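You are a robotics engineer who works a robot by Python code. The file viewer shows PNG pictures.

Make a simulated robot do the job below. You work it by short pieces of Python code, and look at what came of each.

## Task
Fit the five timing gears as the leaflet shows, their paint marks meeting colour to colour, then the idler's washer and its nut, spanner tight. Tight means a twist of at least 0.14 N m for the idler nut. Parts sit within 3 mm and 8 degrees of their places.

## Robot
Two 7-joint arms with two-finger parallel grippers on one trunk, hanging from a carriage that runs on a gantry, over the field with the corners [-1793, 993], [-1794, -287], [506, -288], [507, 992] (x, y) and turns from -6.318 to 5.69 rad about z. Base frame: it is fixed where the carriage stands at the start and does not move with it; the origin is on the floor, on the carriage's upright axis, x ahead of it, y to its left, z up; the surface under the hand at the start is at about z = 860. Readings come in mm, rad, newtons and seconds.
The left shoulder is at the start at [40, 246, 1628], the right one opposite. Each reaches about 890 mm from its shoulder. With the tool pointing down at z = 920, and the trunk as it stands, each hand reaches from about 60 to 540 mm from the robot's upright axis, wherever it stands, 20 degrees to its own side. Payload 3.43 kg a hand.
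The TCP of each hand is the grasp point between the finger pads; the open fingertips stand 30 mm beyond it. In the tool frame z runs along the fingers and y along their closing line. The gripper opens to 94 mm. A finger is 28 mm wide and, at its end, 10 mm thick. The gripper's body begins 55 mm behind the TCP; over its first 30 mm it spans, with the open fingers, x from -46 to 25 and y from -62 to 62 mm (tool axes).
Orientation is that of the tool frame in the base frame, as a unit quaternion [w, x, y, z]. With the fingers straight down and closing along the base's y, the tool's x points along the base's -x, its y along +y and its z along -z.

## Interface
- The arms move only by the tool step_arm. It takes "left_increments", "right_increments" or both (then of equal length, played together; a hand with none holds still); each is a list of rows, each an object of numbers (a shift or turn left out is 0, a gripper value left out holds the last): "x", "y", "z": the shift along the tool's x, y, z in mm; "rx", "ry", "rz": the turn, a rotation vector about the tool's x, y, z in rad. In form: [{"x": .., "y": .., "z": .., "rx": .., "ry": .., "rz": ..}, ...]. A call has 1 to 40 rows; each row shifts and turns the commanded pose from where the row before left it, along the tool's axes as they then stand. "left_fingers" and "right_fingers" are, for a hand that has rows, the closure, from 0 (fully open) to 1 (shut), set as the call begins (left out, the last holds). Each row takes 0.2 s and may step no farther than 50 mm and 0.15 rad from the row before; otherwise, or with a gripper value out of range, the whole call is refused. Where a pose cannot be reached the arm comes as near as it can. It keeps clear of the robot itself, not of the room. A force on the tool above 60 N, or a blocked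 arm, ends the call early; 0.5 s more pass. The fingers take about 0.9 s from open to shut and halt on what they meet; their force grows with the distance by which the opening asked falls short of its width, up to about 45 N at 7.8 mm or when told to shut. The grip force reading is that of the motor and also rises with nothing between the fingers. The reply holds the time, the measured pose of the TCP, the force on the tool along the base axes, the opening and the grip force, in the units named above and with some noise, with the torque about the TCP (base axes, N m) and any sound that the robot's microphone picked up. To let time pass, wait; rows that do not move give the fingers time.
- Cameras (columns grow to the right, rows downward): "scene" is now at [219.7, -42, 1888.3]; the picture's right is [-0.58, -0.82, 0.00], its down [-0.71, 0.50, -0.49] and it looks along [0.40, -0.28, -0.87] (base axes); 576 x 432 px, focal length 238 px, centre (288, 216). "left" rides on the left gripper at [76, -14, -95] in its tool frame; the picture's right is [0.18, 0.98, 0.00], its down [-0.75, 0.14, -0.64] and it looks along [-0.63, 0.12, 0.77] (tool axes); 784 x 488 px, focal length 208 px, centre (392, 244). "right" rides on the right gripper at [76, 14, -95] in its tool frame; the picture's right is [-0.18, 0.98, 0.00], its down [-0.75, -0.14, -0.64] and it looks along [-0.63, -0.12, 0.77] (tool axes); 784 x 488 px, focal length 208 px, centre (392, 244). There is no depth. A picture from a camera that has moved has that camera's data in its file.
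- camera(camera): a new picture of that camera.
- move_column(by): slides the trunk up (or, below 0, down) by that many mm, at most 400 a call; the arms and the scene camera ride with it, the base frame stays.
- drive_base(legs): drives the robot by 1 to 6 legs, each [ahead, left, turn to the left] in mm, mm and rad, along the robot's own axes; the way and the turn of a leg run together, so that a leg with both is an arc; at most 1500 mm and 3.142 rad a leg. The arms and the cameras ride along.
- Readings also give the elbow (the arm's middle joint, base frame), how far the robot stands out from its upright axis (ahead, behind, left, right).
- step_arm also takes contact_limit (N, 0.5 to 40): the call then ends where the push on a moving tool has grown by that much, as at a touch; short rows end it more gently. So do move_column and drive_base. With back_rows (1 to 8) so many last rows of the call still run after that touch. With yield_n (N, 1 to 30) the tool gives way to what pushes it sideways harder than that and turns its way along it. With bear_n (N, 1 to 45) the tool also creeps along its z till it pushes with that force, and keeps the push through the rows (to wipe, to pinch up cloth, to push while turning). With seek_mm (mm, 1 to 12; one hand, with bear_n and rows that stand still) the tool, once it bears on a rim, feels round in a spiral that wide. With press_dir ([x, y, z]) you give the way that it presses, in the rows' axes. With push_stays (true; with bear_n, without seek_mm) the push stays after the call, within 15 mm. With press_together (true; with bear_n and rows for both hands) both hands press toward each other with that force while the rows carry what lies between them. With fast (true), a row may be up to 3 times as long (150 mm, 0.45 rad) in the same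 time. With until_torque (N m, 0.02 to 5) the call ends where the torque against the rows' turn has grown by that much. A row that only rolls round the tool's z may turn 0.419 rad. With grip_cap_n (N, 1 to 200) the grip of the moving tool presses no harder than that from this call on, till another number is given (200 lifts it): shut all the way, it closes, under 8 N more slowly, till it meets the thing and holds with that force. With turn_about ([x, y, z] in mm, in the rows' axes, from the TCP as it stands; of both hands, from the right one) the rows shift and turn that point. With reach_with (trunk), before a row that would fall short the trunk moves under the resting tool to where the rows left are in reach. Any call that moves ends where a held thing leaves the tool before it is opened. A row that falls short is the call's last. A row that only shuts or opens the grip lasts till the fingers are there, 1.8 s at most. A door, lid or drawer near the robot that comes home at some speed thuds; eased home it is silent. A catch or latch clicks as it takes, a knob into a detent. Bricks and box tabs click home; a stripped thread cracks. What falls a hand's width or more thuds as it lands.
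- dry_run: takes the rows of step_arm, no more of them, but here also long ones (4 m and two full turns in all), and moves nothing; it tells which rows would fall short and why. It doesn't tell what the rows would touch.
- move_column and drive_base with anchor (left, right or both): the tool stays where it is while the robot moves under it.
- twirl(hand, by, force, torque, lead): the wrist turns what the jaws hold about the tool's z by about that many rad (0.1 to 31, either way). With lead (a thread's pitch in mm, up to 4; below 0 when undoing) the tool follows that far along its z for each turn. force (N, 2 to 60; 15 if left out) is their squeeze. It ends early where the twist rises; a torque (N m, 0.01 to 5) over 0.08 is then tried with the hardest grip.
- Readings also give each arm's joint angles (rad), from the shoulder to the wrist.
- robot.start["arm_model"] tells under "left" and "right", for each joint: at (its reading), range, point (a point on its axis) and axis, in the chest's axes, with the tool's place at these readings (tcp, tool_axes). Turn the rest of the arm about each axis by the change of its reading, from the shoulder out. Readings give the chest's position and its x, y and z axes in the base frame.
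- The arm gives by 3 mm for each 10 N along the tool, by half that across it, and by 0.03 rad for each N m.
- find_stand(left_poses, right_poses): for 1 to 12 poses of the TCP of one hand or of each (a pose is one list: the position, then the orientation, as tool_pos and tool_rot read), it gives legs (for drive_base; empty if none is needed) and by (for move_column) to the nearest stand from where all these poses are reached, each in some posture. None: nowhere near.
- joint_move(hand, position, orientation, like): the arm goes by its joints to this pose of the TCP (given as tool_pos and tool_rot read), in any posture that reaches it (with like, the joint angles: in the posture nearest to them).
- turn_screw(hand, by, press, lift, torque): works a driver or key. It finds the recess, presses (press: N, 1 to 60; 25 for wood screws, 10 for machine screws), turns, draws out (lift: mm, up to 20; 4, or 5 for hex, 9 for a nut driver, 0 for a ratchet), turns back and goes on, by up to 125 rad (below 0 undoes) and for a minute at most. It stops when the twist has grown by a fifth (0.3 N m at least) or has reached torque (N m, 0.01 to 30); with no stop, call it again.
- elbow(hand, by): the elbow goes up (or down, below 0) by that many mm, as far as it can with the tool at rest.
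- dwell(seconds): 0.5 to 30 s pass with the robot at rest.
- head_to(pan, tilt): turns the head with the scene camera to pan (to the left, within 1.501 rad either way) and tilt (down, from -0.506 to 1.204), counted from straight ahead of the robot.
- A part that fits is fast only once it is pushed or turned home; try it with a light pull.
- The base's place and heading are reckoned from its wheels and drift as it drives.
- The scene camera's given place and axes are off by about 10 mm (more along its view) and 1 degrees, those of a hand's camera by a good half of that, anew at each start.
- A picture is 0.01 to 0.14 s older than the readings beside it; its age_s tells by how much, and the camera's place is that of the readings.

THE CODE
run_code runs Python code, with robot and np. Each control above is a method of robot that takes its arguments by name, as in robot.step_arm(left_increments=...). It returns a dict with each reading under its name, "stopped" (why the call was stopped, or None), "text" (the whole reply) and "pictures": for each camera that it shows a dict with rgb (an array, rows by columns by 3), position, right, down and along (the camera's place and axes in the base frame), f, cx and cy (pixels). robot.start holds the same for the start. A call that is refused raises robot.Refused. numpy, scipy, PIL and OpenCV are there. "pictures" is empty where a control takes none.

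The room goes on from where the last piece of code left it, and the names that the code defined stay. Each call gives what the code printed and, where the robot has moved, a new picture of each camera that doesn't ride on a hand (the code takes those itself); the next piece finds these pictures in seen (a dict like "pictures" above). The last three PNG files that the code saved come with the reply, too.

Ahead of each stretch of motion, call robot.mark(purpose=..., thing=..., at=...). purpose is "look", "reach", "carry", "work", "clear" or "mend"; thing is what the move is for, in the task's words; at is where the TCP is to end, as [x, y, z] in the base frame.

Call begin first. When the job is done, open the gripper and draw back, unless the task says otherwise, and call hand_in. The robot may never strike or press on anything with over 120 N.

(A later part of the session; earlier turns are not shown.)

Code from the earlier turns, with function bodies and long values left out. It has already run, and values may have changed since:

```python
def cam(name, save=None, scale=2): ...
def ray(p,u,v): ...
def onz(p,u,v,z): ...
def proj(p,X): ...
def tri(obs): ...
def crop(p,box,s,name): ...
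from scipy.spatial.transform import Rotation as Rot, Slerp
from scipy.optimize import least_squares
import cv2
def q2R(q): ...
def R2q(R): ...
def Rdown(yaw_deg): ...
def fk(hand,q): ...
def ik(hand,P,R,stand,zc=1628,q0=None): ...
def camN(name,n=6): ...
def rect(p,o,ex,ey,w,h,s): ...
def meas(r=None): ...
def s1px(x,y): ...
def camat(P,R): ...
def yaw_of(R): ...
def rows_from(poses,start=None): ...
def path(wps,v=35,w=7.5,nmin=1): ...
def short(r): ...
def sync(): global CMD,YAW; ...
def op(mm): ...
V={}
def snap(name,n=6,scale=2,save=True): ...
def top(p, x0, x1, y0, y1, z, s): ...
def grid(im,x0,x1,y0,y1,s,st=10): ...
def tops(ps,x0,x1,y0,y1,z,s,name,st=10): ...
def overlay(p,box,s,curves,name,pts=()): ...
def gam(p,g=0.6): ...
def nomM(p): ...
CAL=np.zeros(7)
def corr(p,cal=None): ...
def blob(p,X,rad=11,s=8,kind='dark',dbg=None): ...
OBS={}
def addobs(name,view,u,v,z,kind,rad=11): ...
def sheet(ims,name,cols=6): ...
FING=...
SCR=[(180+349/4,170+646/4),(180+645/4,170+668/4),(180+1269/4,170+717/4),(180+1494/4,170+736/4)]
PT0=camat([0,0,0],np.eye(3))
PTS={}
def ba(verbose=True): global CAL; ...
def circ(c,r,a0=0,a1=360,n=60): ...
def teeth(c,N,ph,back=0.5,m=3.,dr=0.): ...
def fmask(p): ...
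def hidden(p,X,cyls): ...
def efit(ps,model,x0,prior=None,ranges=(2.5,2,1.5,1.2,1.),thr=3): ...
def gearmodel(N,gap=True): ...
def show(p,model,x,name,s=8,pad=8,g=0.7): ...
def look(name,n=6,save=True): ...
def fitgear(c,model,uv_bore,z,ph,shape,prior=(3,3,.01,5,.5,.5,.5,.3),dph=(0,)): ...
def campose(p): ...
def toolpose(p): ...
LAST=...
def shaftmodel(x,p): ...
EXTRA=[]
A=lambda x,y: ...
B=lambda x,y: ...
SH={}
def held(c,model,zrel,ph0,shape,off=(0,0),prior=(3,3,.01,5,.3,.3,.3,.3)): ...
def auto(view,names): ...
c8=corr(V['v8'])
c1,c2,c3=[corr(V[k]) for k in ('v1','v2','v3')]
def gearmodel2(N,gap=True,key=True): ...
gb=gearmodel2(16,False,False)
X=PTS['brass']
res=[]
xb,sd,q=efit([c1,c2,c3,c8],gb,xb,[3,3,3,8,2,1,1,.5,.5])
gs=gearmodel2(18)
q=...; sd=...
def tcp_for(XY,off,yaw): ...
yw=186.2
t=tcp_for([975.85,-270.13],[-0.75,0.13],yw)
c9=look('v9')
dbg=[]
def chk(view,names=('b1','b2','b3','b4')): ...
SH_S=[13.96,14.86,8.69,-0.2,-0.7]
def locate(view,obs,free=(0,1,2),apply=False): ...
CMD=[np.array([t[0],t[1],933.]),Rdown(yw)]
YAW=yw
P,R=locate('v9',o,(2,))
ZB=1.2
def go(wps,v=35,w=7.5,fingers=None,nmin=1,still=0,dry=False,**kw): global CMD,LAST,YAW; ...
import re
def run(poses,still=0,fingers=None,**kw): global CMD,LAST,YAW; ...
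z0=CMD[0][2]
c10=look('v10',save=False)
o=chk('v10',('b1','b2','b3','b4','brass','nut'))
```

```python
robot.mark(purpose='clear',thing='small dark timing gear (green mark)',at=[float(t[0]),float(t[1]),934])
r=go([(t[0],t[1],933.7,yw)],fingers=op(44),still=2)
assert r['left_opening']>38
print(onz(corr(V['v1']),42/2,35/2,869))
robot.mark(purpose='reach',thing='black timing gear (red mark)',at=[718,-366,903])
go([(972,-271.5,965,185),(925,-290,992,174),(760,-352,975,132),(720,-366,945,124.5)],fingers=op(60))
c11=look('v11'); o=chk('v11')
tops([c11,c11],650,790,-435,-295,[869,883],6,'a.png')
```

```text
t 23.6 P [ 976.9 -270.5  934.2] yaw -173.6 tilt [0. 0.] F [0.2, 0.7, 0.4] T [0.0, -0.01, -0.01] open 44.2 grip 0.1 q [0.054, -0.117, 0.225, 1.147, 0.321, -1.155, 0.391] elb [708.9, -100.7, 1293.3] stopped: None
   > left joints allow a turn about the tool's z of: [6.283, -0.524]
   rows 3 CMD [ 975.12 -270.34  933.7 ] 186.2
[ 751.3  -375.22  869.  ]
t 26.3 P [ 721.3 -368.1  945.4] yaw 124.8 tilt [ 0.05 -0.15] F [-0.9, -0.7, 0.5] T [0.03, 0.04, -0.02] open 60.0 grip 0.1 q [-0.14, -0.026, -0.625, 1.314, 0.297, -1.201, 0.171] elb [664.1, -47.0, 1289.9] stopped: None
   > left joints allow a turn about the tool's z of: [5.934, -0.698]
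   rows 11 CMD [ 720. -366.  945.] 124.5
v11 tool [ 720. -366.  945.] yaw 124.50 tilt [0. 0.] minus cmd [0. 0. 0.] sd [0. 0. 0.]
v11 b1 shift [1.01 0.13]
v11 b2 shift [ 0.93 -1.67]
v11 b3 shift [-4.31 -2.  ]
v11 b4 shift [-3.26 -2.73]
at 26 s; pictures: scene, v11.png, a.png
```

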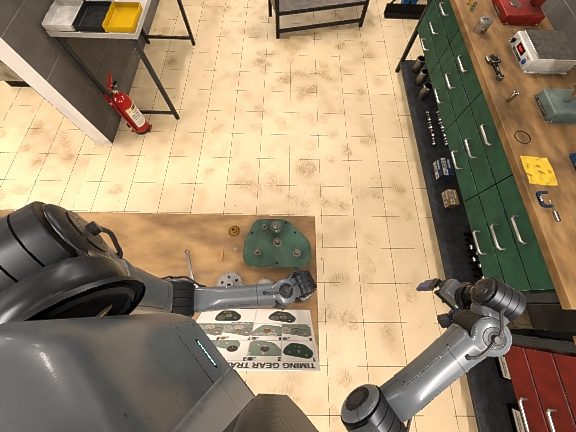

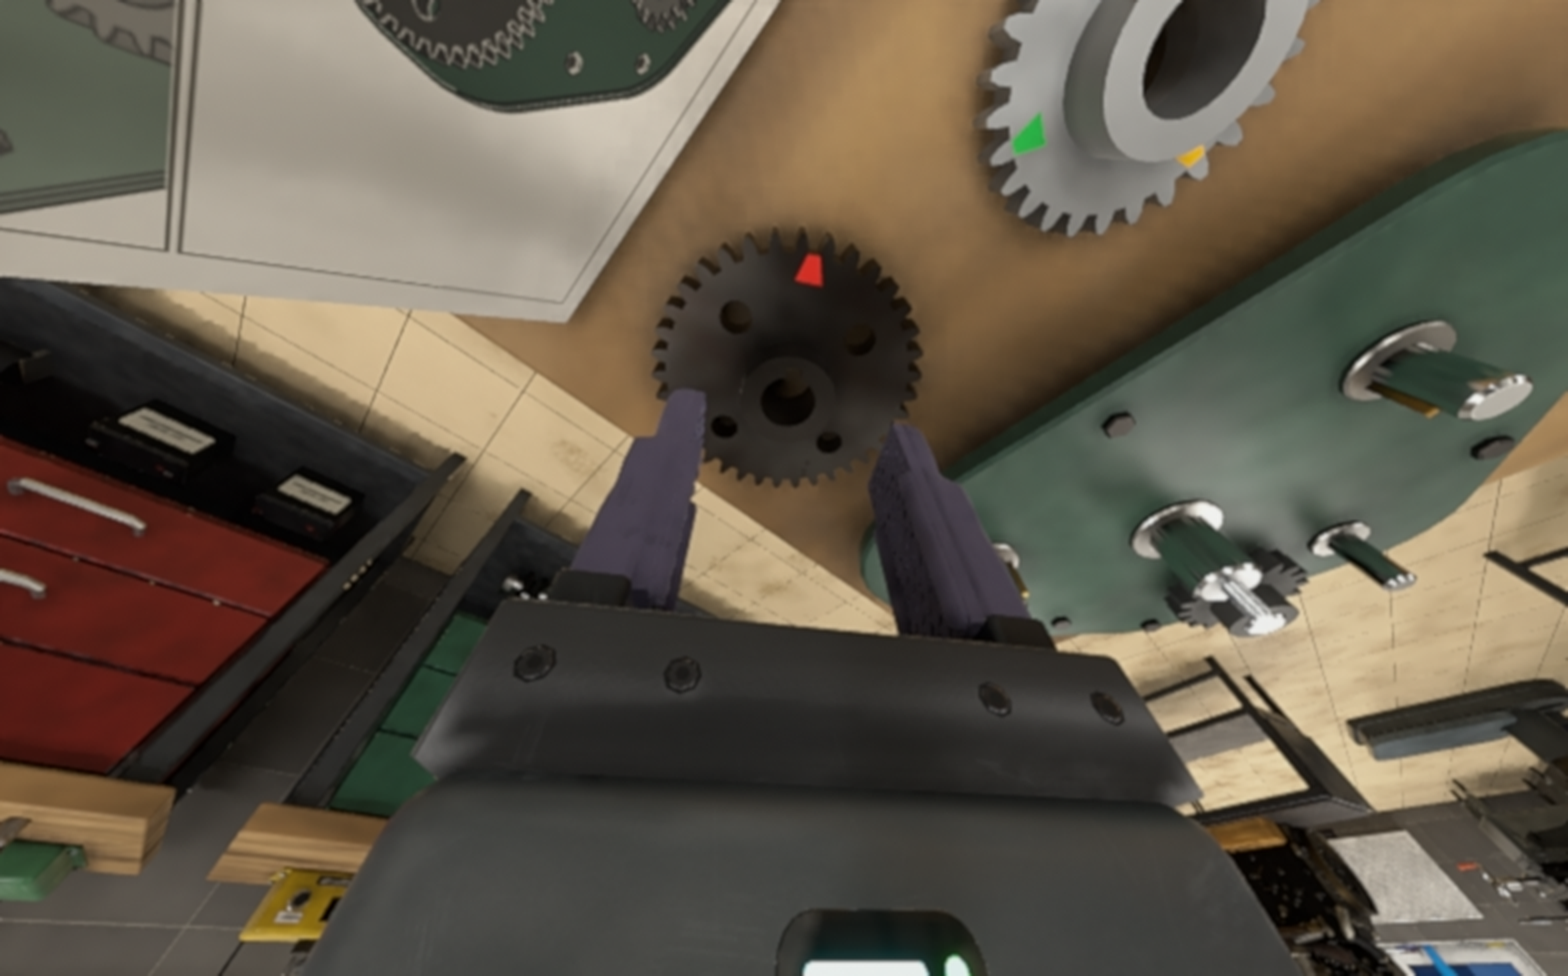

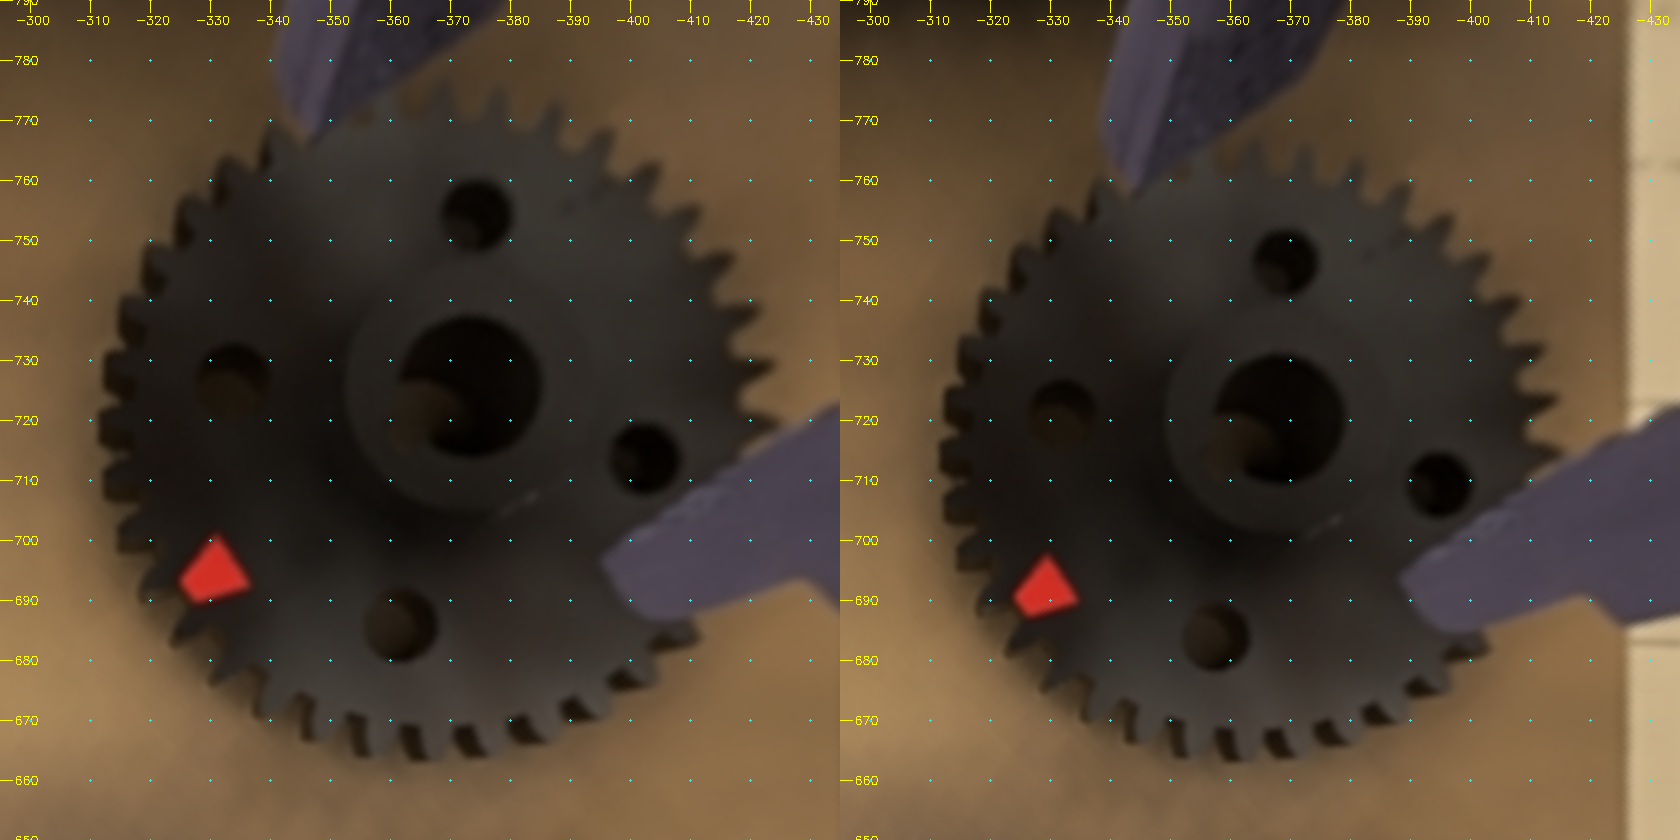

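```python
def gearmodel3(N,gap,nh,a0,key=True):
    def mod(x,p):
        X,Y,Z,ph,hh,rh,rb,back,dr,R,rr=x
        cs=teeth([X,Y,Z],N,ph+(180/N if gap else 0),back,dr=dr)+[circ([X,Y,Z+hh],rh),circ([X,Y,Z+hh],rb,ph+22*key,ph+360-22*key)]
        for k in range(nh):
            a=np.radians(ph+a0+360*k/nh); cs.append(circ([X+R*np.cos(a),Y+R*np.sin(a),Z],rr,n=24))
        return cs,[(X,Y,Z,Z+hh,rh+1)]+EXTRA
    return mod
gk=gearmodel3(36,True,4,45)
PR3=[3,3,.01,5,.5,1,1,.5,.5,1,1]
xk,sd,q=efit([c11],gk,[720.2,-367.8,869,125,14,19,10.8,-0.2,-0.7,35,6],PR3); print(xk,q)
show(c11,gk,xk,'a.png',8,g=0.5)
assert q[0]>350 and q[1]<0.2
robot.mark(purpose='reach',thing='black timing gear (red mark)',at=[float(xk[0]),float(xk[1]),902])
r=go([(xk[0],xk[1],921,xk[3])],v=20)
r=go([(xk[0],xk[1],902,xk[3])],v=10,contact_limit=8)
c12=look('v12',save=False)
x12,sd,q=efit([c12],gk,xk,PR3); print(x12,q)
if not r['stopped'] and q[0]>250 and q[1]<0.2 and np.hypot(*(x12[:2]-xk[:2]))<1.5:
    LAST=robot.step_arm(left_increments=[dict(x=0.)],left_fingers=1.0); short(LAST)
    c13=look('v13')
    x13,sd,q=efit([c13],gk,x12,PR3); print(x13,q,c13['TR'].T@(x13[:3]-c13['TP']))
    show(c13,gk,x13,'b.png',8,g=0.5)
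else: show(c12,gk,x12,'b.png',8,g=0.5)
```

```text
[ 719.93 -367.94  869.    124.37   14.73   19.02   10.58    0.36   -0.16   34.77    5.9 ] (541, 0.190401541241501)
t 27.1 P [ 721.3 -369.8  920.3] yaw 125.0 tilt [ 0.15 -0.21] F [-0.4, -0.2, -0.7] T [0.0, -0.02, 0.04] open 60.0 grip 0.1 q [-0.11, -0.061, -0.595, 1.196, 0.267, -1.122, 0.18] elb [659.1, -59.8, 1293.1] stopped: None
   > left joints allow a turn about the tool's z of: [5.76, -0.524]
   rows 2 CMD [ 719.93 -367.94  921.  ] 124.37
t 28.4 P [ 721.4 -370.4  902.9] yaw 125.0 tilt [ 0.15 -0.21] F [0.4, 1.0, 0.0] T [0.0, 0.02, -0.01] open 60.0 grip 0.0 q [-0.086, -0.084, -0.576, 1.103, 0.246, -1.061, 0.188] elb [661.4, -74.7, 1290.5] stopped: None
   > left joints allow a turn about the tool's z of: [5.76, -0.349]
   rows 2 CMD [ 719.93 -367.94  902.  ] 124.37
v12 tool [ 719.93 -367.94  902.  ] yaw 124.37 tilt [0. 0.] minus cmd [0. 0. 0.] sd [0. 0. 0.]
[ 720.66 -367.25  869.    124.17   14.37   19.1    10.67    0.36   -0.01   34.9     5.81] (497, 0.2266056276855093)
at 28 s; pictures: scene, a.png, b.png
```

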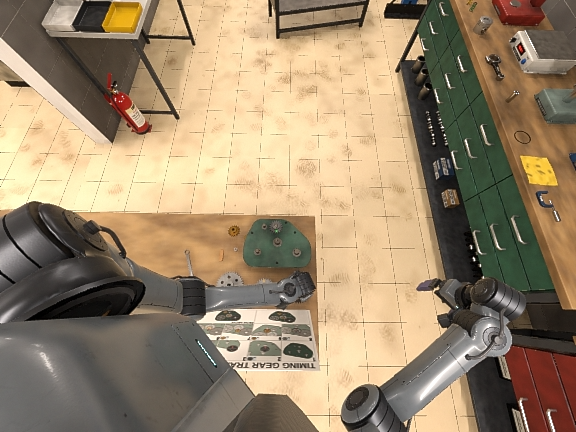

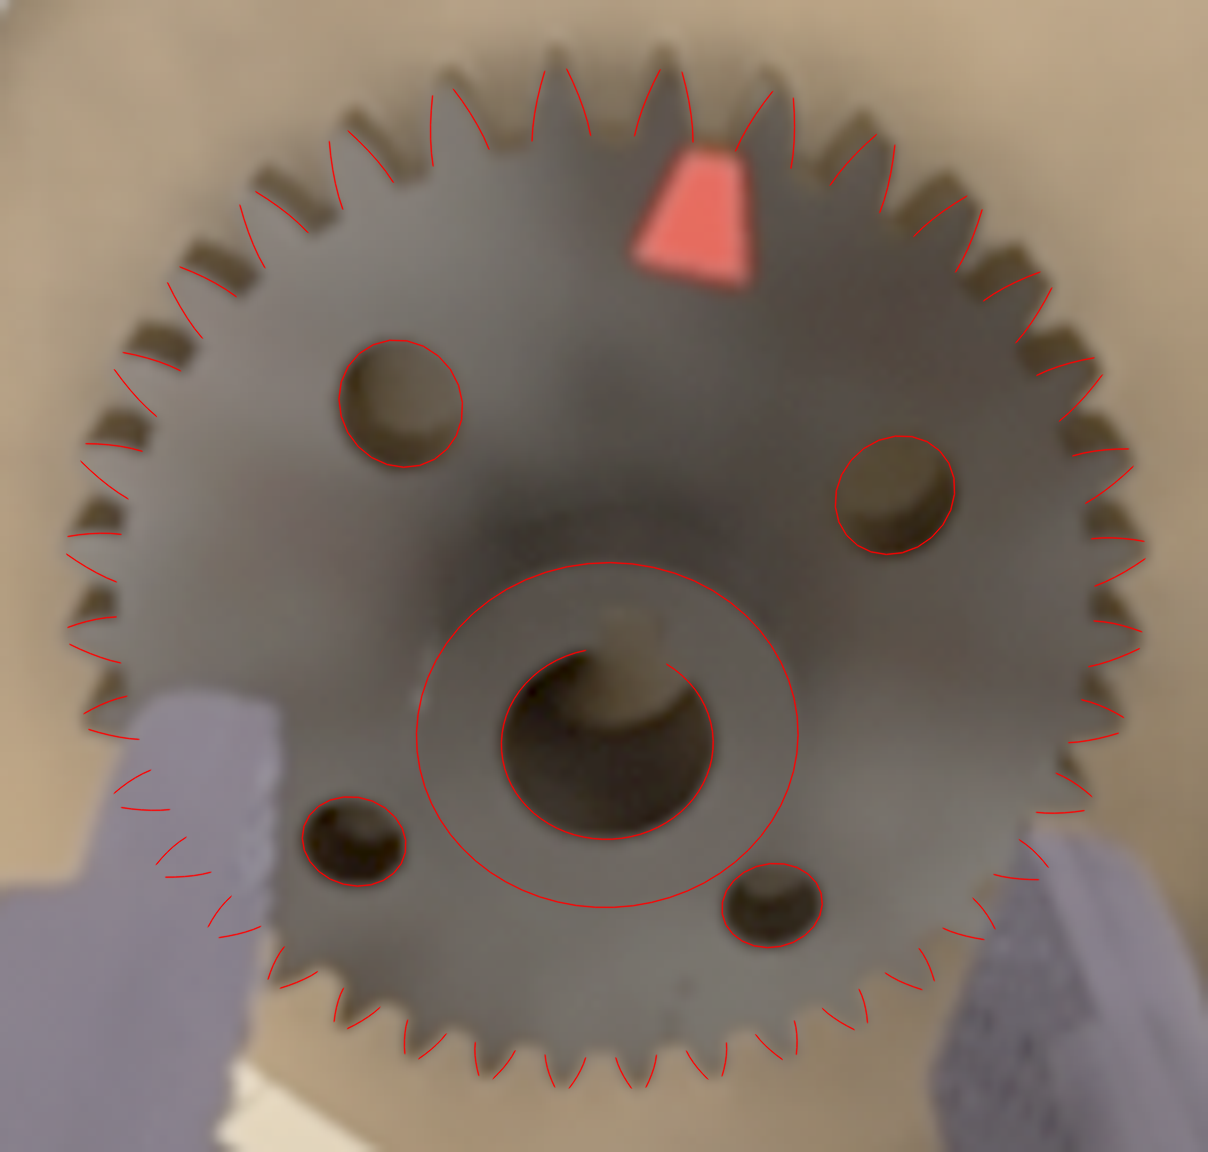

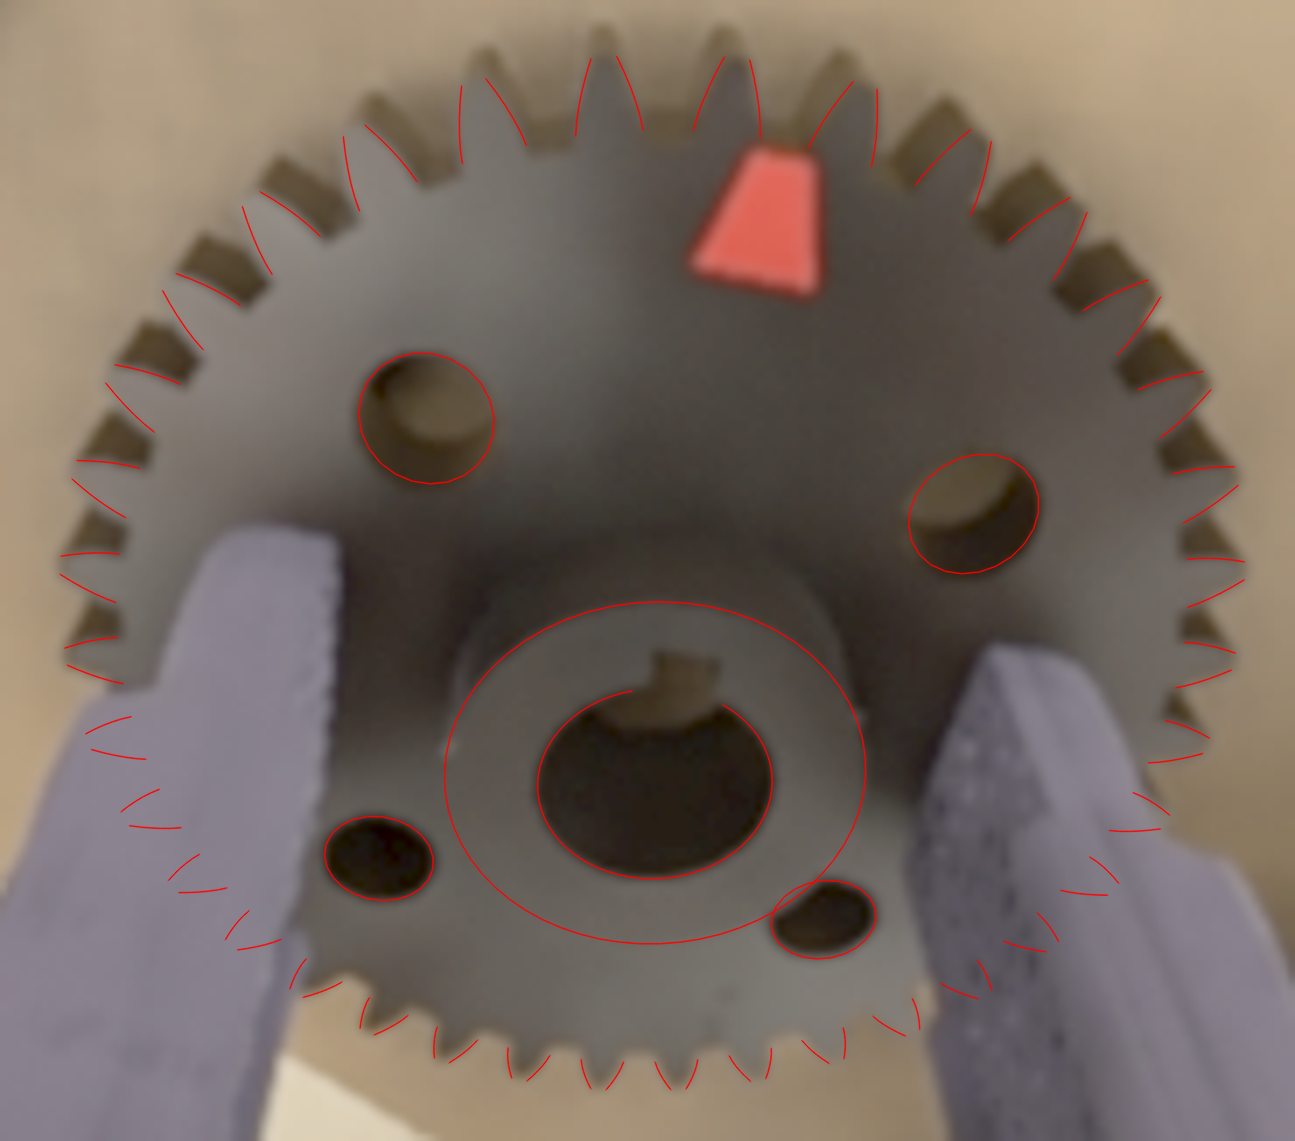

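```python
r=go([(x12[0]-0.1,x12[1]-0.1,902,x12[3])],fingers=1.0)
c13=look('v13',save=False)
x13,sd,q=efit([c13],gk,x12,PR3); print(x13,q,c13['TR'].T@(x13[:3]-c13['TP']))
assert 34<r['left_opening']<39
robot.mark(purpose='carry',thing='black timing gear (red mark)',at=[866.3,-361.4,933])
r=go([(724,-367,945,116),(785,-364,974,66)],v=30)
c14=look('v14'); o=chk('v14')
xh=held(c14,gk,33,0,x13[4:],(0,0),prior=PR3)
ims=[cv2.resize(show(c14,gk,xh,None,8,g=0.5),(560,520))]
for n in ('s2','s3'):
    x,sd,q=efit([c14],shaftmodel,SH[n],[3,3,.3,1,1,1,1],ranges=(4,3,2.5,2,1.5,1.2,1)); print(n,x,q); ims.append(cv2.resize(show(c14,shaftmodel,x,None,10),(560,520)))
sheet(ims,'a.png',3)
tops([c14,c14,c14],840,895,-388,-333,[889,908,917],10,'b.png')
```

```text
t 29.3 P [ 721.7 -369.   902.6] yaw 124.6 tilt [ 0.25 -0.26] F [-0.6, 0.8, 3.5] T [-0.18, 0.51, 0.01] open 36.4 grip 45.2 q [-0.087, -0.08, -0.576, 1.108, 0.241, -1.061, 0.183] elb [665.3, -69.2, 1291.1] stopped: None
   > left joints allow a turn about the tool's z of: [5.76, -0.349]
   rows 1 CMD [ 720.56 -367.35  902.  ] 124.17
v13 tool [ 720.56 -367.35  902.  ] yaw 124.17 tilt [0. 0.] minus cmd [0. 0. 0.] sd [0. 0. 0.]
[ 720.85 -367.39  869.    124.21   14.2    18.96   10.71    0.26   -0.19   34.65    6.14] (441, 0.21933148821799103) [-0.19  0.22 33.  ]
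t 31.6 P [ 787.7 -363.9  973.5] yaw 66.3 tilt [-0.16  0.03] F [-0.1, 0.6, -8.6] T [0.01, -0.03, -0.03] open 36.4 grip 45.4 q [-0.051, 0.115, -0.536, 1.41, -0.281, -1.299, -0.375] elb [720.1, -36.7, 1291.9] stopped: None
   > left joints allow a turn about the tool's z of: [4.712, -2.094]
   rows 10 CMD [ 785. -364.  974.] 66.0
v14 tool [ 785. -364.  974.] yaw 66.00 tilt [0. 0.] minus cmd [0. 0. 0.] sd [0. 0. 0.]
v14 b1 shift [1.74 0.31]
v14 b3 shift [ 0.42 -2.84]
v14 b4 shift [ 3.18 -4.86]
held at [-0.01  0.26 33.  ] phase 0.0 [14.26 18.89 10.71  0.52  0.05 34.55  6.44] (421, 0.23129566056877207)
s2 [ 866.55 -361.61  887.29   17.96  914.5     8.25   10.75] (111, 0.24252122778709098)
s3 [ 911.79 -279.77  887.95   19.5   920.93   11.12   11.53] (38, 0.20775837374055114)
at 32 s; pictures: scene, v14.png, a.png, b.png
```

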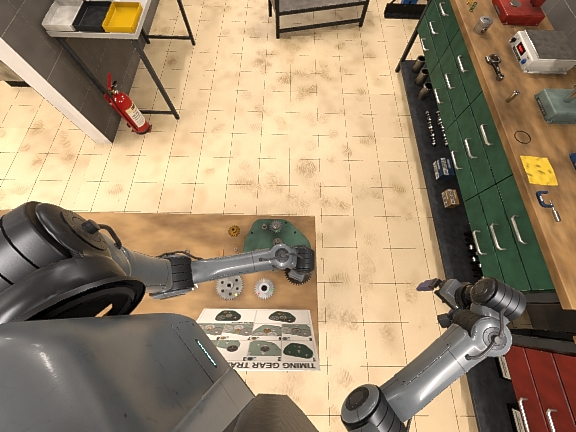

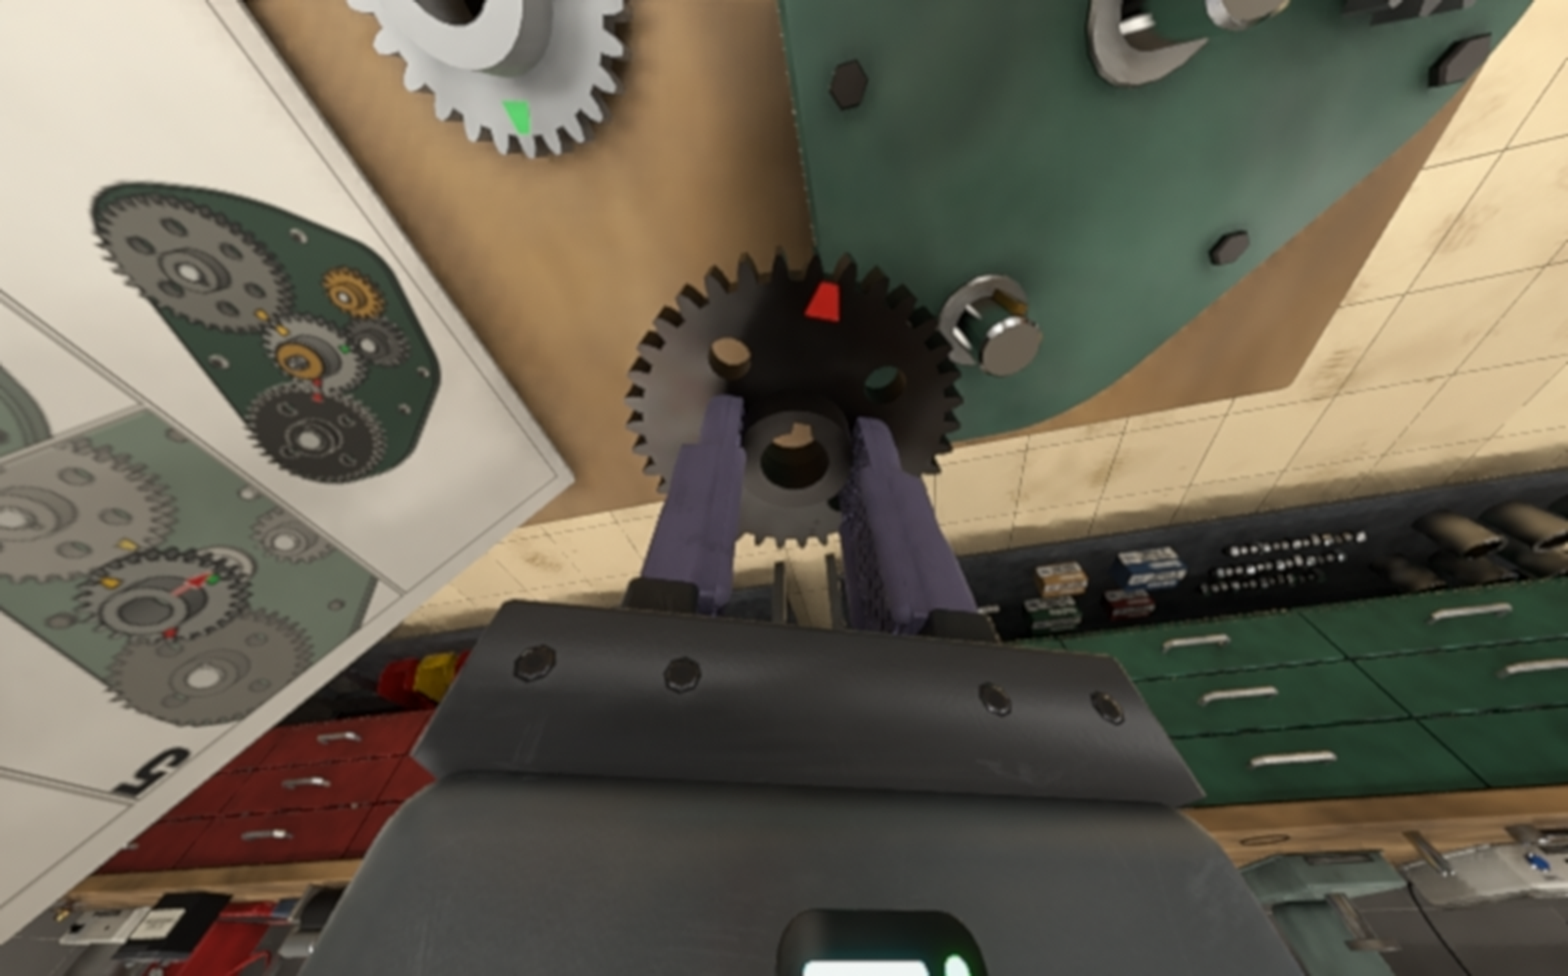

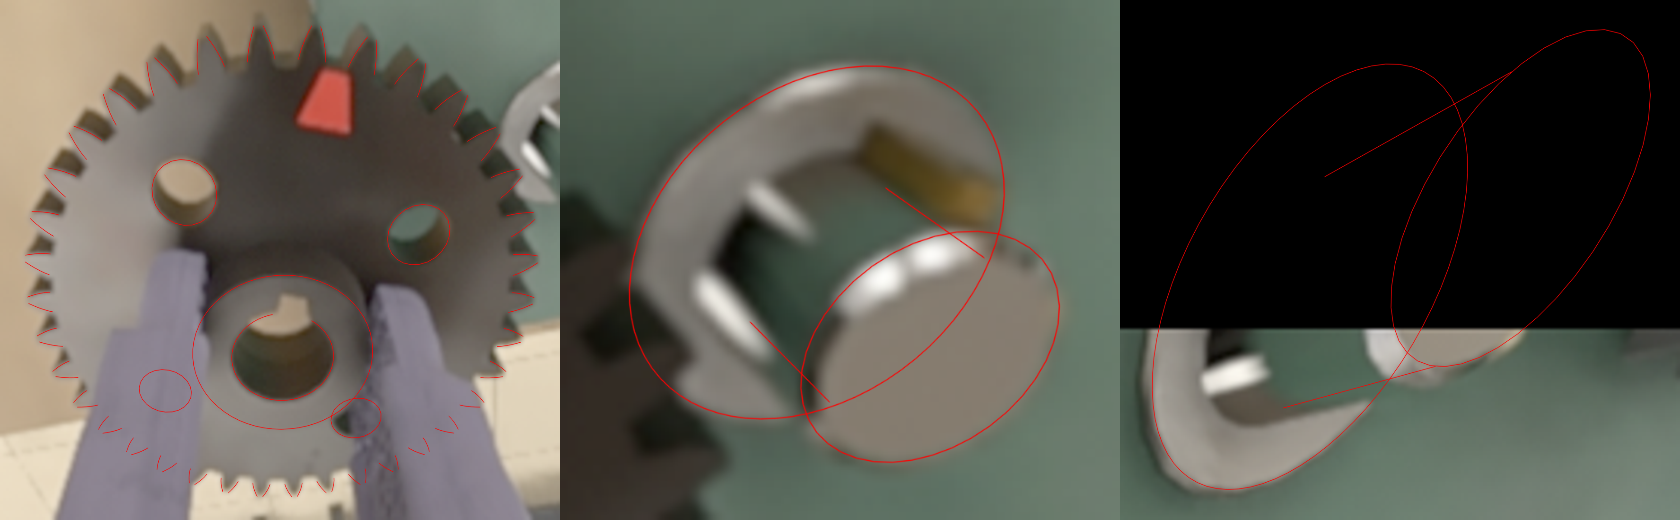

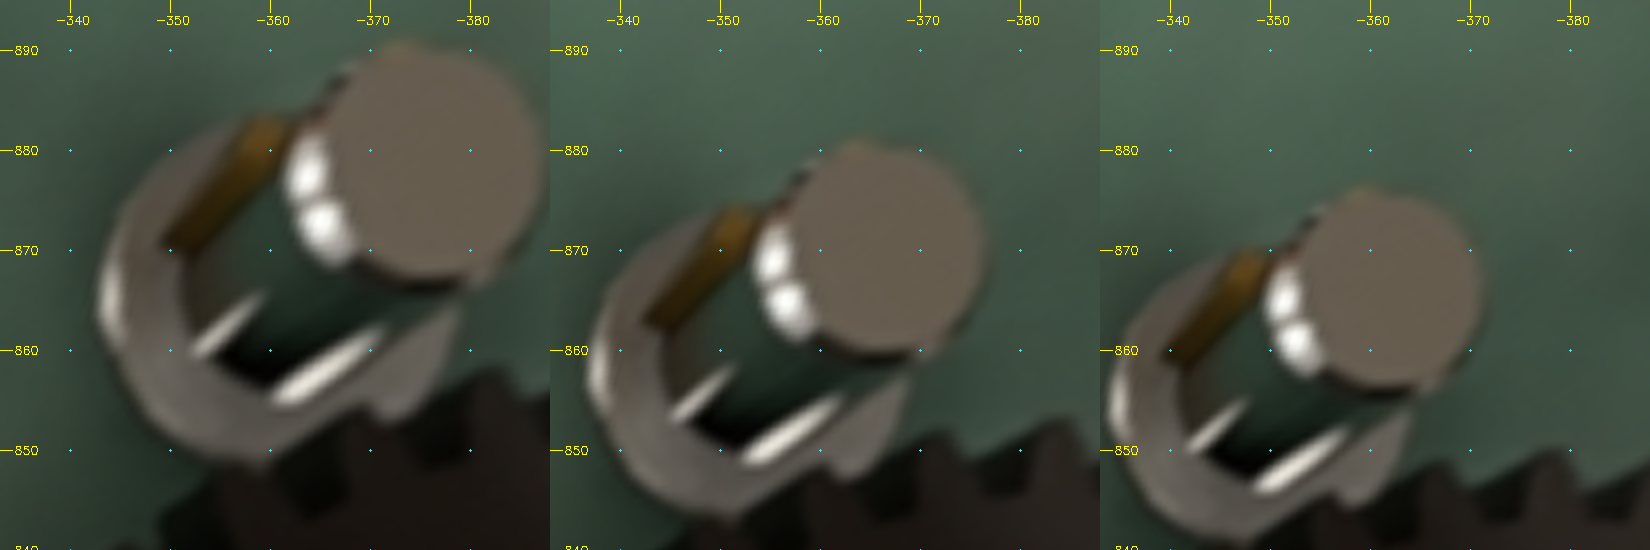

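```python
yw=62.3
r=go([(855,-361.5,973,yw+0.3),(865.8,-361.2,967,yw)],v=30)
c15=look('v15'); dbg=[]; o14=chk('v14'); o15=chk('v15'); o11=chk('v11'); o9=chk('v9',('b2','b3','b4','brass','nut'))
sheet(dbg,'a.png',8)
xh=held(c15,gk,33,0,x13[4:],(0,0),prior=PR3)
```

```text
t 32.8 P [ 868.2 -362.4  967.2] yaw 62.5 tilt [ 0.16 -0.04] F [0.0, 0.3, -7.9] T [-0.02, 0.02, -0.01] open 36.4 grip 45.2 q [0.042, 0.12, -0.367, 1.283, -0.415, -1.251, -0.494] elb [748.6, -53.1, 1292.5] stopped: None
   > left joints allow a turn about the tool's z of: [4.538, -2.094]
   rows 4 CMD [ 865.8 -361.2  967. ] 62.3
v15 tool [ 865.8 -361.2  967. ] yaw 62.30 tilt [0. 0.] minus cmd [0. 0. 0.] sd [0. 0. 0.]
v14 b1 shift [1.74 0.31]
v14 b3 shift [ 0.42 -2.84]
v14 b4 shift [ 3.18 -4.86]
v15 b1 shift [-0.13  1.4 ]
v15 b3 shift [-0.84 -0.99]
v15 b4 shift [ 0.04 -1.41]
v11 b1 shift [1.01 0.13]
v11 b2 shift [ 0.93 -1.67]
v11 b3 shift [-4.31 -2.  ]
v11 b4 shift [-3.26 -2.73]
v9 b2 shift [0.6  0.64]
v9 b3 shift [-0.06 -0.02]
v9 b4 shift [ 0.24 -0.11]
v9 brass shift [ 0.6 -0.5]
v9 nut shift [0.81 0.21]
held at [ 0.03  0.24 33.  ] phase 0.04 [14.43 18.96 10.53  0.46 -0.09 34.45  6.3 ] (425, 0.23074077017412337)
at 33 s; pictures: scene, v15.png, a.png
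```

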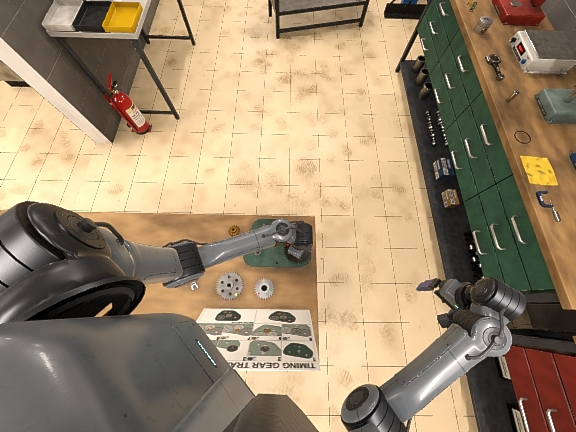

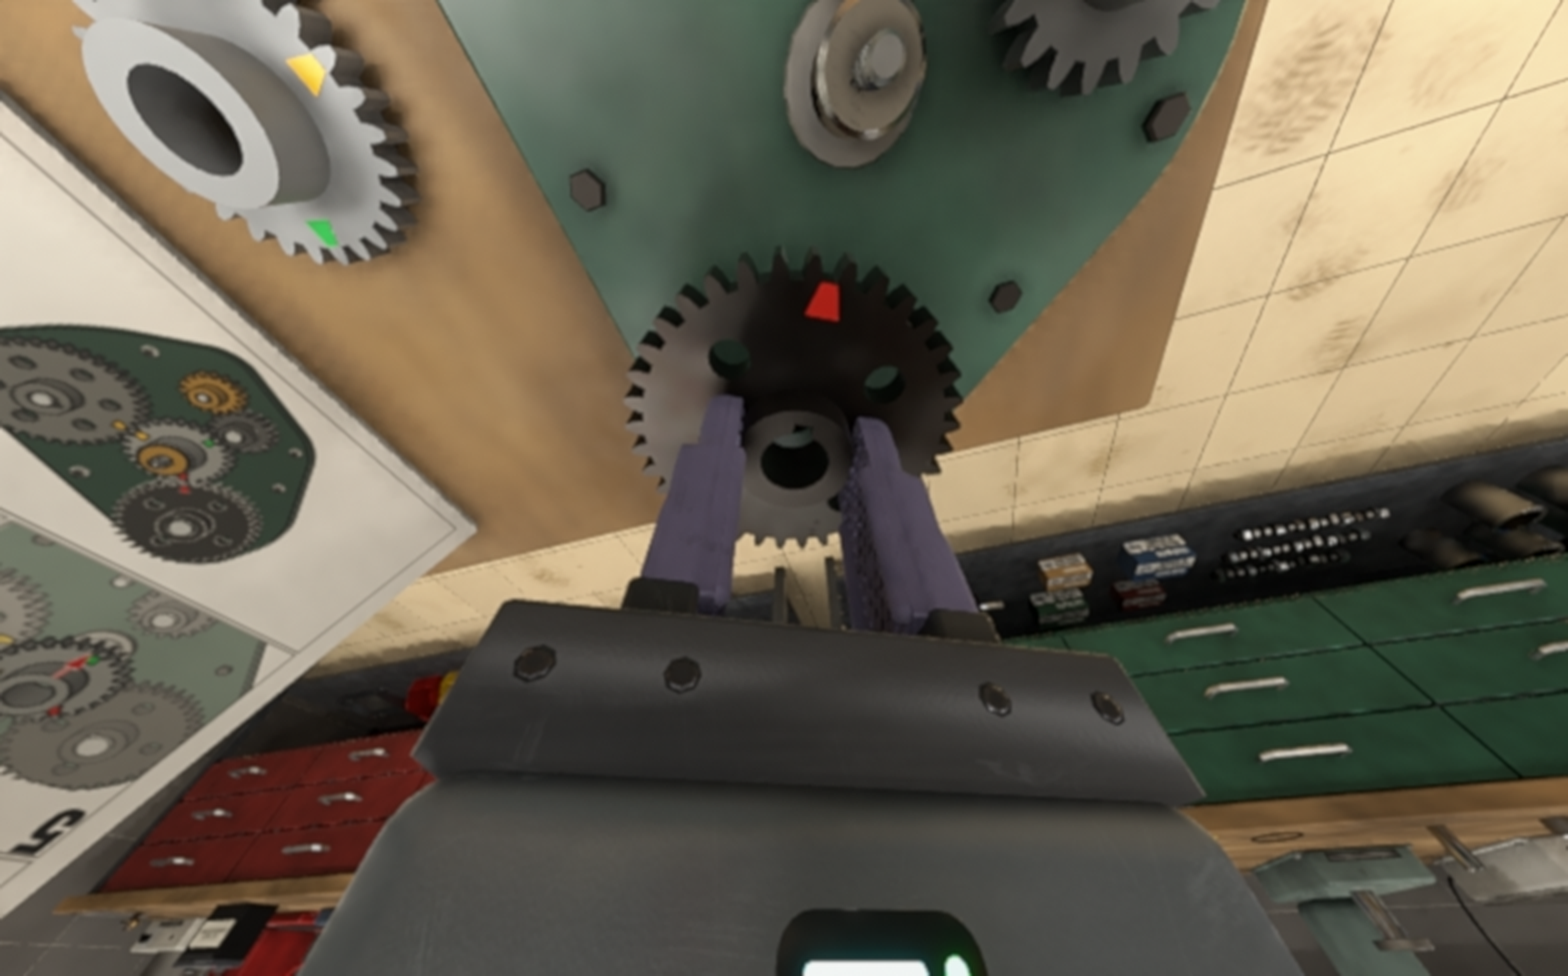

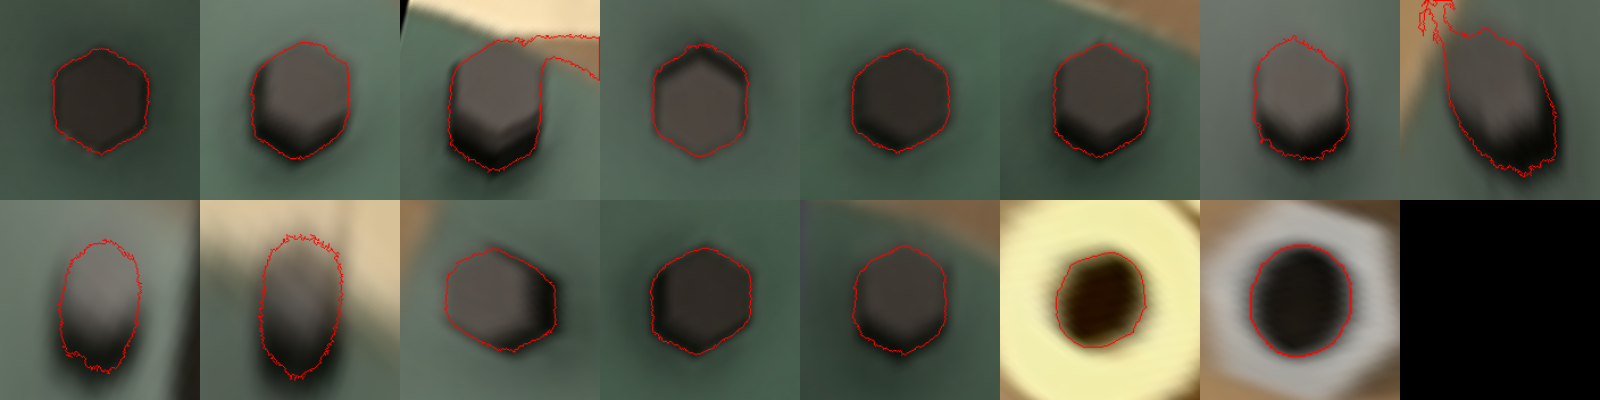

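```python
for n in ('b1','b3'): OBS[n]['v14']=o14[n]
for n in ('b1','b3','b4'): OBS[n]['v15']=o15[n]
for n in ('b1','b3'): OBS[n]['v11']=o11[n]
for n in o9: OBS[n]['v9']=o9[n]
RS=dict(s1=7.7,s2=10.7,s3=12.3,s4=8.7,s5=5.5); RC=dict(s1=15,s2=18,s3=19.6,s4=16,s5=12)
def collar(view,n,rg=(3,2.5,2,1.5,1.2,1)):
    c=corr(V[view]); X0=PTS.get(n,np.r_[SH[n][:2],887.5])
    def mod(x,p):
        d=x[:2]-p['position'][:2]; a=np.degrees(np.arctan2(d[1],d[0]))
        return [circ([x[0],x[1],X0[2]+1],x[2],a-88,a+88,40),circ([x[0],x[1],X0[2]-1],x[2],a+92,a+268,40)],[(x[0],x[1],X0[2],X0[2]+31,RS[n]+1.3)]+EXTRA
    x,sd,q=efit([c],mod,[X0[0],X0[1],RC[n]],[3,3,.15],ranges=rg)
    print(view,n,x[:2]-X0[:2],x[2].round(2),q); dbg.append(cv2.resize(show(c,mod,x,None,6),(200,200)))
    return proj(c,[x[0],x[1],X0[2]])
dbg=[]
for n,vs in dict(s1=['v1','v2','v8','v9','v11'],s2=['v1','v2','v14'],s3=['v1','v2','v8','v9','v11','v15'],s4=['v1','v3','v8'],s5=['v1','v3','v9','v11']).items():
    for v in vs:
        c=corr(V[v]); EXTRA=[(c['TP'][0],c['TP'][1],c['TP'][2]-43,c['TP'][2]-33,58)] if v in('v14','v15') else []
        OBS.setdefault(n,{})[v]=collar(v,n)
EXTRA=[]
sheet(dbg,'a.png',8)
SAG={'v14':1.5,'v15':1.5,'v8':0.4}
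def ba2(verbose=True,sp=0.6,sr=0.15):
    global CAL
    names=[n for n in OBS if len(OBS[n])>=2]; views=sorted(set(k for n in names for k in OBS[n]),key=lambda s:int(s[1:]))
    X0=np.concatenate([tri([(corr(V[k]),*uv) for k,uv in OBS[n].items()])[0] for n in names]); nv=len(views)
    def pose(k,d):
        P,R=V[k]['cmd']; return P+d[:3]-[0,0,SAG.get(k,0)],Rot.from_rotvec(np.radians(d[3:])).as_matrix()@R
    def f(x):
        cal=x[:7]; hw,tz,dy,sx,sz,sy1,sy2=x[7:14]; D=x[14:14+6*nv].reshape(-1,6); X=x[14+6*nv:].reshape(-1,3); res=[]
        cs={k:corr(dict(pose=pose(k,d)),cal) for k,d in zip(views,D)}
        for n,Xi in zip(names,X):
            for k,uv in OBS[n].items(): res+=list((proj(cs[k],Xi)-uv)/0.2)
        c=corr(PT0,cal)
        for sg,y,u,v,w in FING: res+=list(w*(proj(c,[sg*hw,y+np.sign(y)*dy,tz])-[u,v])/0.6)
        for y,uv in zip((-sy1,-sy2,sy2,sy1),SCR): res+=list((proj(c,[sx,y,sz])-uv)/0.8)
        res+=list(cal[:3]/5)+list(cal[3:6]/0.01)+[cal[6]/0.5,(hw-13.5)/1.5,(tz-30)/1.,dy/0.5,(sx-25)/1]
        res+=list((D/np.array([sp]*3+[sr]*3)).ravel())
        return np.array(res)
    s=least_squares(f,np.r_[CAL,13.5,30,0,25,-63,38,21,np.zeros(6*nv),X0],loss='soft_l1',f_scale=1.5,x_scale='jac',max_nfev=40)
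    CAL=s.x[:7]
    print('dT',CAL[:3],'dR deg',np.degrees(CAL[3:6]),'df',CAL[6].round(2),'extra',s.x[7:14],'rms',np.sqrt(np.mean(s.fun**2)).round(2))
    for k,d in zip(views,s.x[14:14+6*nv].reshape(-1,6)):
        V[k]['pose']=pose(k,d)
        if verbose or k in views[-3:]: print(k,d)
    for n,Xi in zip(names,s.x[14+6*nv:].reshape(-1,3)):
        PTS[n]=Xi
        print(n,Xi,{k:(proj(corr(V[k]),Xi)-uv).round(1).tolist() for k,uv in OBS[n].items() if np.linalg.norm(proj(corr(V[k]),Xi)-uv)>0.4})
    return s
s=ba2()
c15=corr(V['v15'])
for zr in (32,33,34):
    xh=held(c15,gk,zr,0,x13[4:],(0,0),prior=PR3); print(xh[:4], 'minus shaft',xh[:2]-PTS['s2'][:2])
for n in ('s1','s2','s4'):
    d=PTS['s3']-PTS[n]; print(n,np.hypot(*d[:2]),np.degrees(np.arctan2(d[1],d[0])))
```

```text
v1 s1 [-0.34 -0.33] 14.92 (42, 0.17344314605742203)
v2 s1 [-0.22 -0.17] 14.63 (62, 0.23670791206479644)
v8 s1 [0.12 0.3 ] 14.49 (43, 0.2959406021201132)
v9 s1 [0.66 0.18] 14.44 (57, 0.2753346904276972)
v11 s1 [-0.17 -2.19] 14.44 (58, 0.23344231932912884)
v1 s2 [ 0.3  -0.11] 17.68 (60, 0.22619388203309823)
v2 s2 [-0.31 -0.27] 17.59 (60, 0.19623991084625012)
v14 s2 [ 0.21 -0.14] 17.68 (38, 0.20547602192556402)
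v1 s3 [ 0.23 -1.3 ] 19.49 (58, 0.23918822303904314)
v2 s3 [ 0.1  -1.23] 19.44 (60, 0.17978134414845617)
v8 s3 [ 0.19 -0.26] 19.53 (56, 0.2522905100142306)
v9 s3 [ 0.1  -0.28] 19.17 (45, 0.2364082055466453)
v11 s3 [-1.89 -3.02] 19.01 (58, 0.24573059530530858)
v15 s3 [-0.13 -1.09] 19.51 (42, 0.23438297255276913)
v1 s4 [ 0.26 -0.26] 15.73 (48, 0.21182310150670022)
v3 s4 [-0.9   2.15] 15.56 (61, 0.21912831273307917)
v8 s4 [-0.64  0.47] 15.61 (60, 0.21513698275428436)
v1 s5 [-0.56  0.8 ] 11.36 (62, 0.21132309291575188)
v3 s5 [-1.12  3.  ] 11.19 (63, 0.26767746789812286)
v9 s5 [-0.2  -0.01] 11.48 (38, 0.26167999880104525)
v11 s5 [-3.66 -2.9 ] 11.07 (55, 0.3159829848943525)
dT [ 1.76 -4.6   4.41] dR deg [-0.45  0.17  0.12] df -0.45 extra [ 13.53  29.85   0.64  24.   -63.61  39.5   21.64] rms 0.55
v0 [-0.13 -0.19 -0.01 -0.05  0.04  0.03]
v1 [-0.17  0.02 -0.66  0.03 -0.14 -0.29]
v2 [-0.02 -0.26 -0.8   0.1  -0.   -0.09]
v3 [-0.18  0.36  0.22 -0.01  0.03 -0.05]
v5 [-0.14 -0.17  0.22 -0.06  0.01 -0.03]
v8 [ 0.24 -0.11  0.73  0.05 -0.02 -0.1 ]
v9 [ 0.43  0.07 -0.26  0.01  0.13  0.04]
v11 [-0.04  0.12 -0.36 -0.06  0.    0.16]
v14 [-0.26  0.36  0.33  0.02  0.07  0.25]
v15 [ 0.34 -0.17  0.47 -0.05 -0.13  0.08]
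b1 [ 822.2  -277.42  887.33] {}
b2 [ 950.25 -166.4   887.22] {}
b3 [ 954.47 -353.27  887.4 ] {}
brass [964.85 -83.17 884.49] {}
nut [881.28 -98.34 868.7 ] {}
b4 [ 999.6  -313.49  887.47] {}
s1 [ 866.97 -195.31  887.56] {}
s2 [ 866.29 -360.01  887.95] {}
s3 [ 910.03 -277.93  887.7 ] {'v9': [-0.1, 0.4]}
s4 [ 975.81 -270.12  887.66] {}
s5 [ 978.88 -219.24  887.4 ] {'v1': [-0.0, 0.4]}
held at [ 0.62 -0.05 32.  ] phase 0.13 [14.29 19.09 10.58  0.32 -0.16 34.57  6.31] (436, 0.22404453842288247)
[ 866.46 -360.82  933.97   62.51] minus shaft [ 0.17 -0.81]
held at [-0.03  0.11 33.  ] phase 0.13 [14.39 19.25 10.67  0.3   0.26 34.86  6.36] (436, 0.22535392556372916)
[ 866.3  -361.47  932.97   62.51] minus shaft [ 0.01 -1.46]
held at [-0.67  0.26 34.  ] phase 0.13 [14.49 19.41 10.76  0.25  0.59 35.15  6.42] (438, 0.22743417935725216)
[ 866.14 -362.11  931.97   62.51] minus shaft [-0.15 -2.11]
s1 93.17393514993672 -62.47332710122335
s2 93.00184571029818 61.94604143364823
s4 66.2482645831356 -173.2257840449796
at 33 s; pictures: a.png
```

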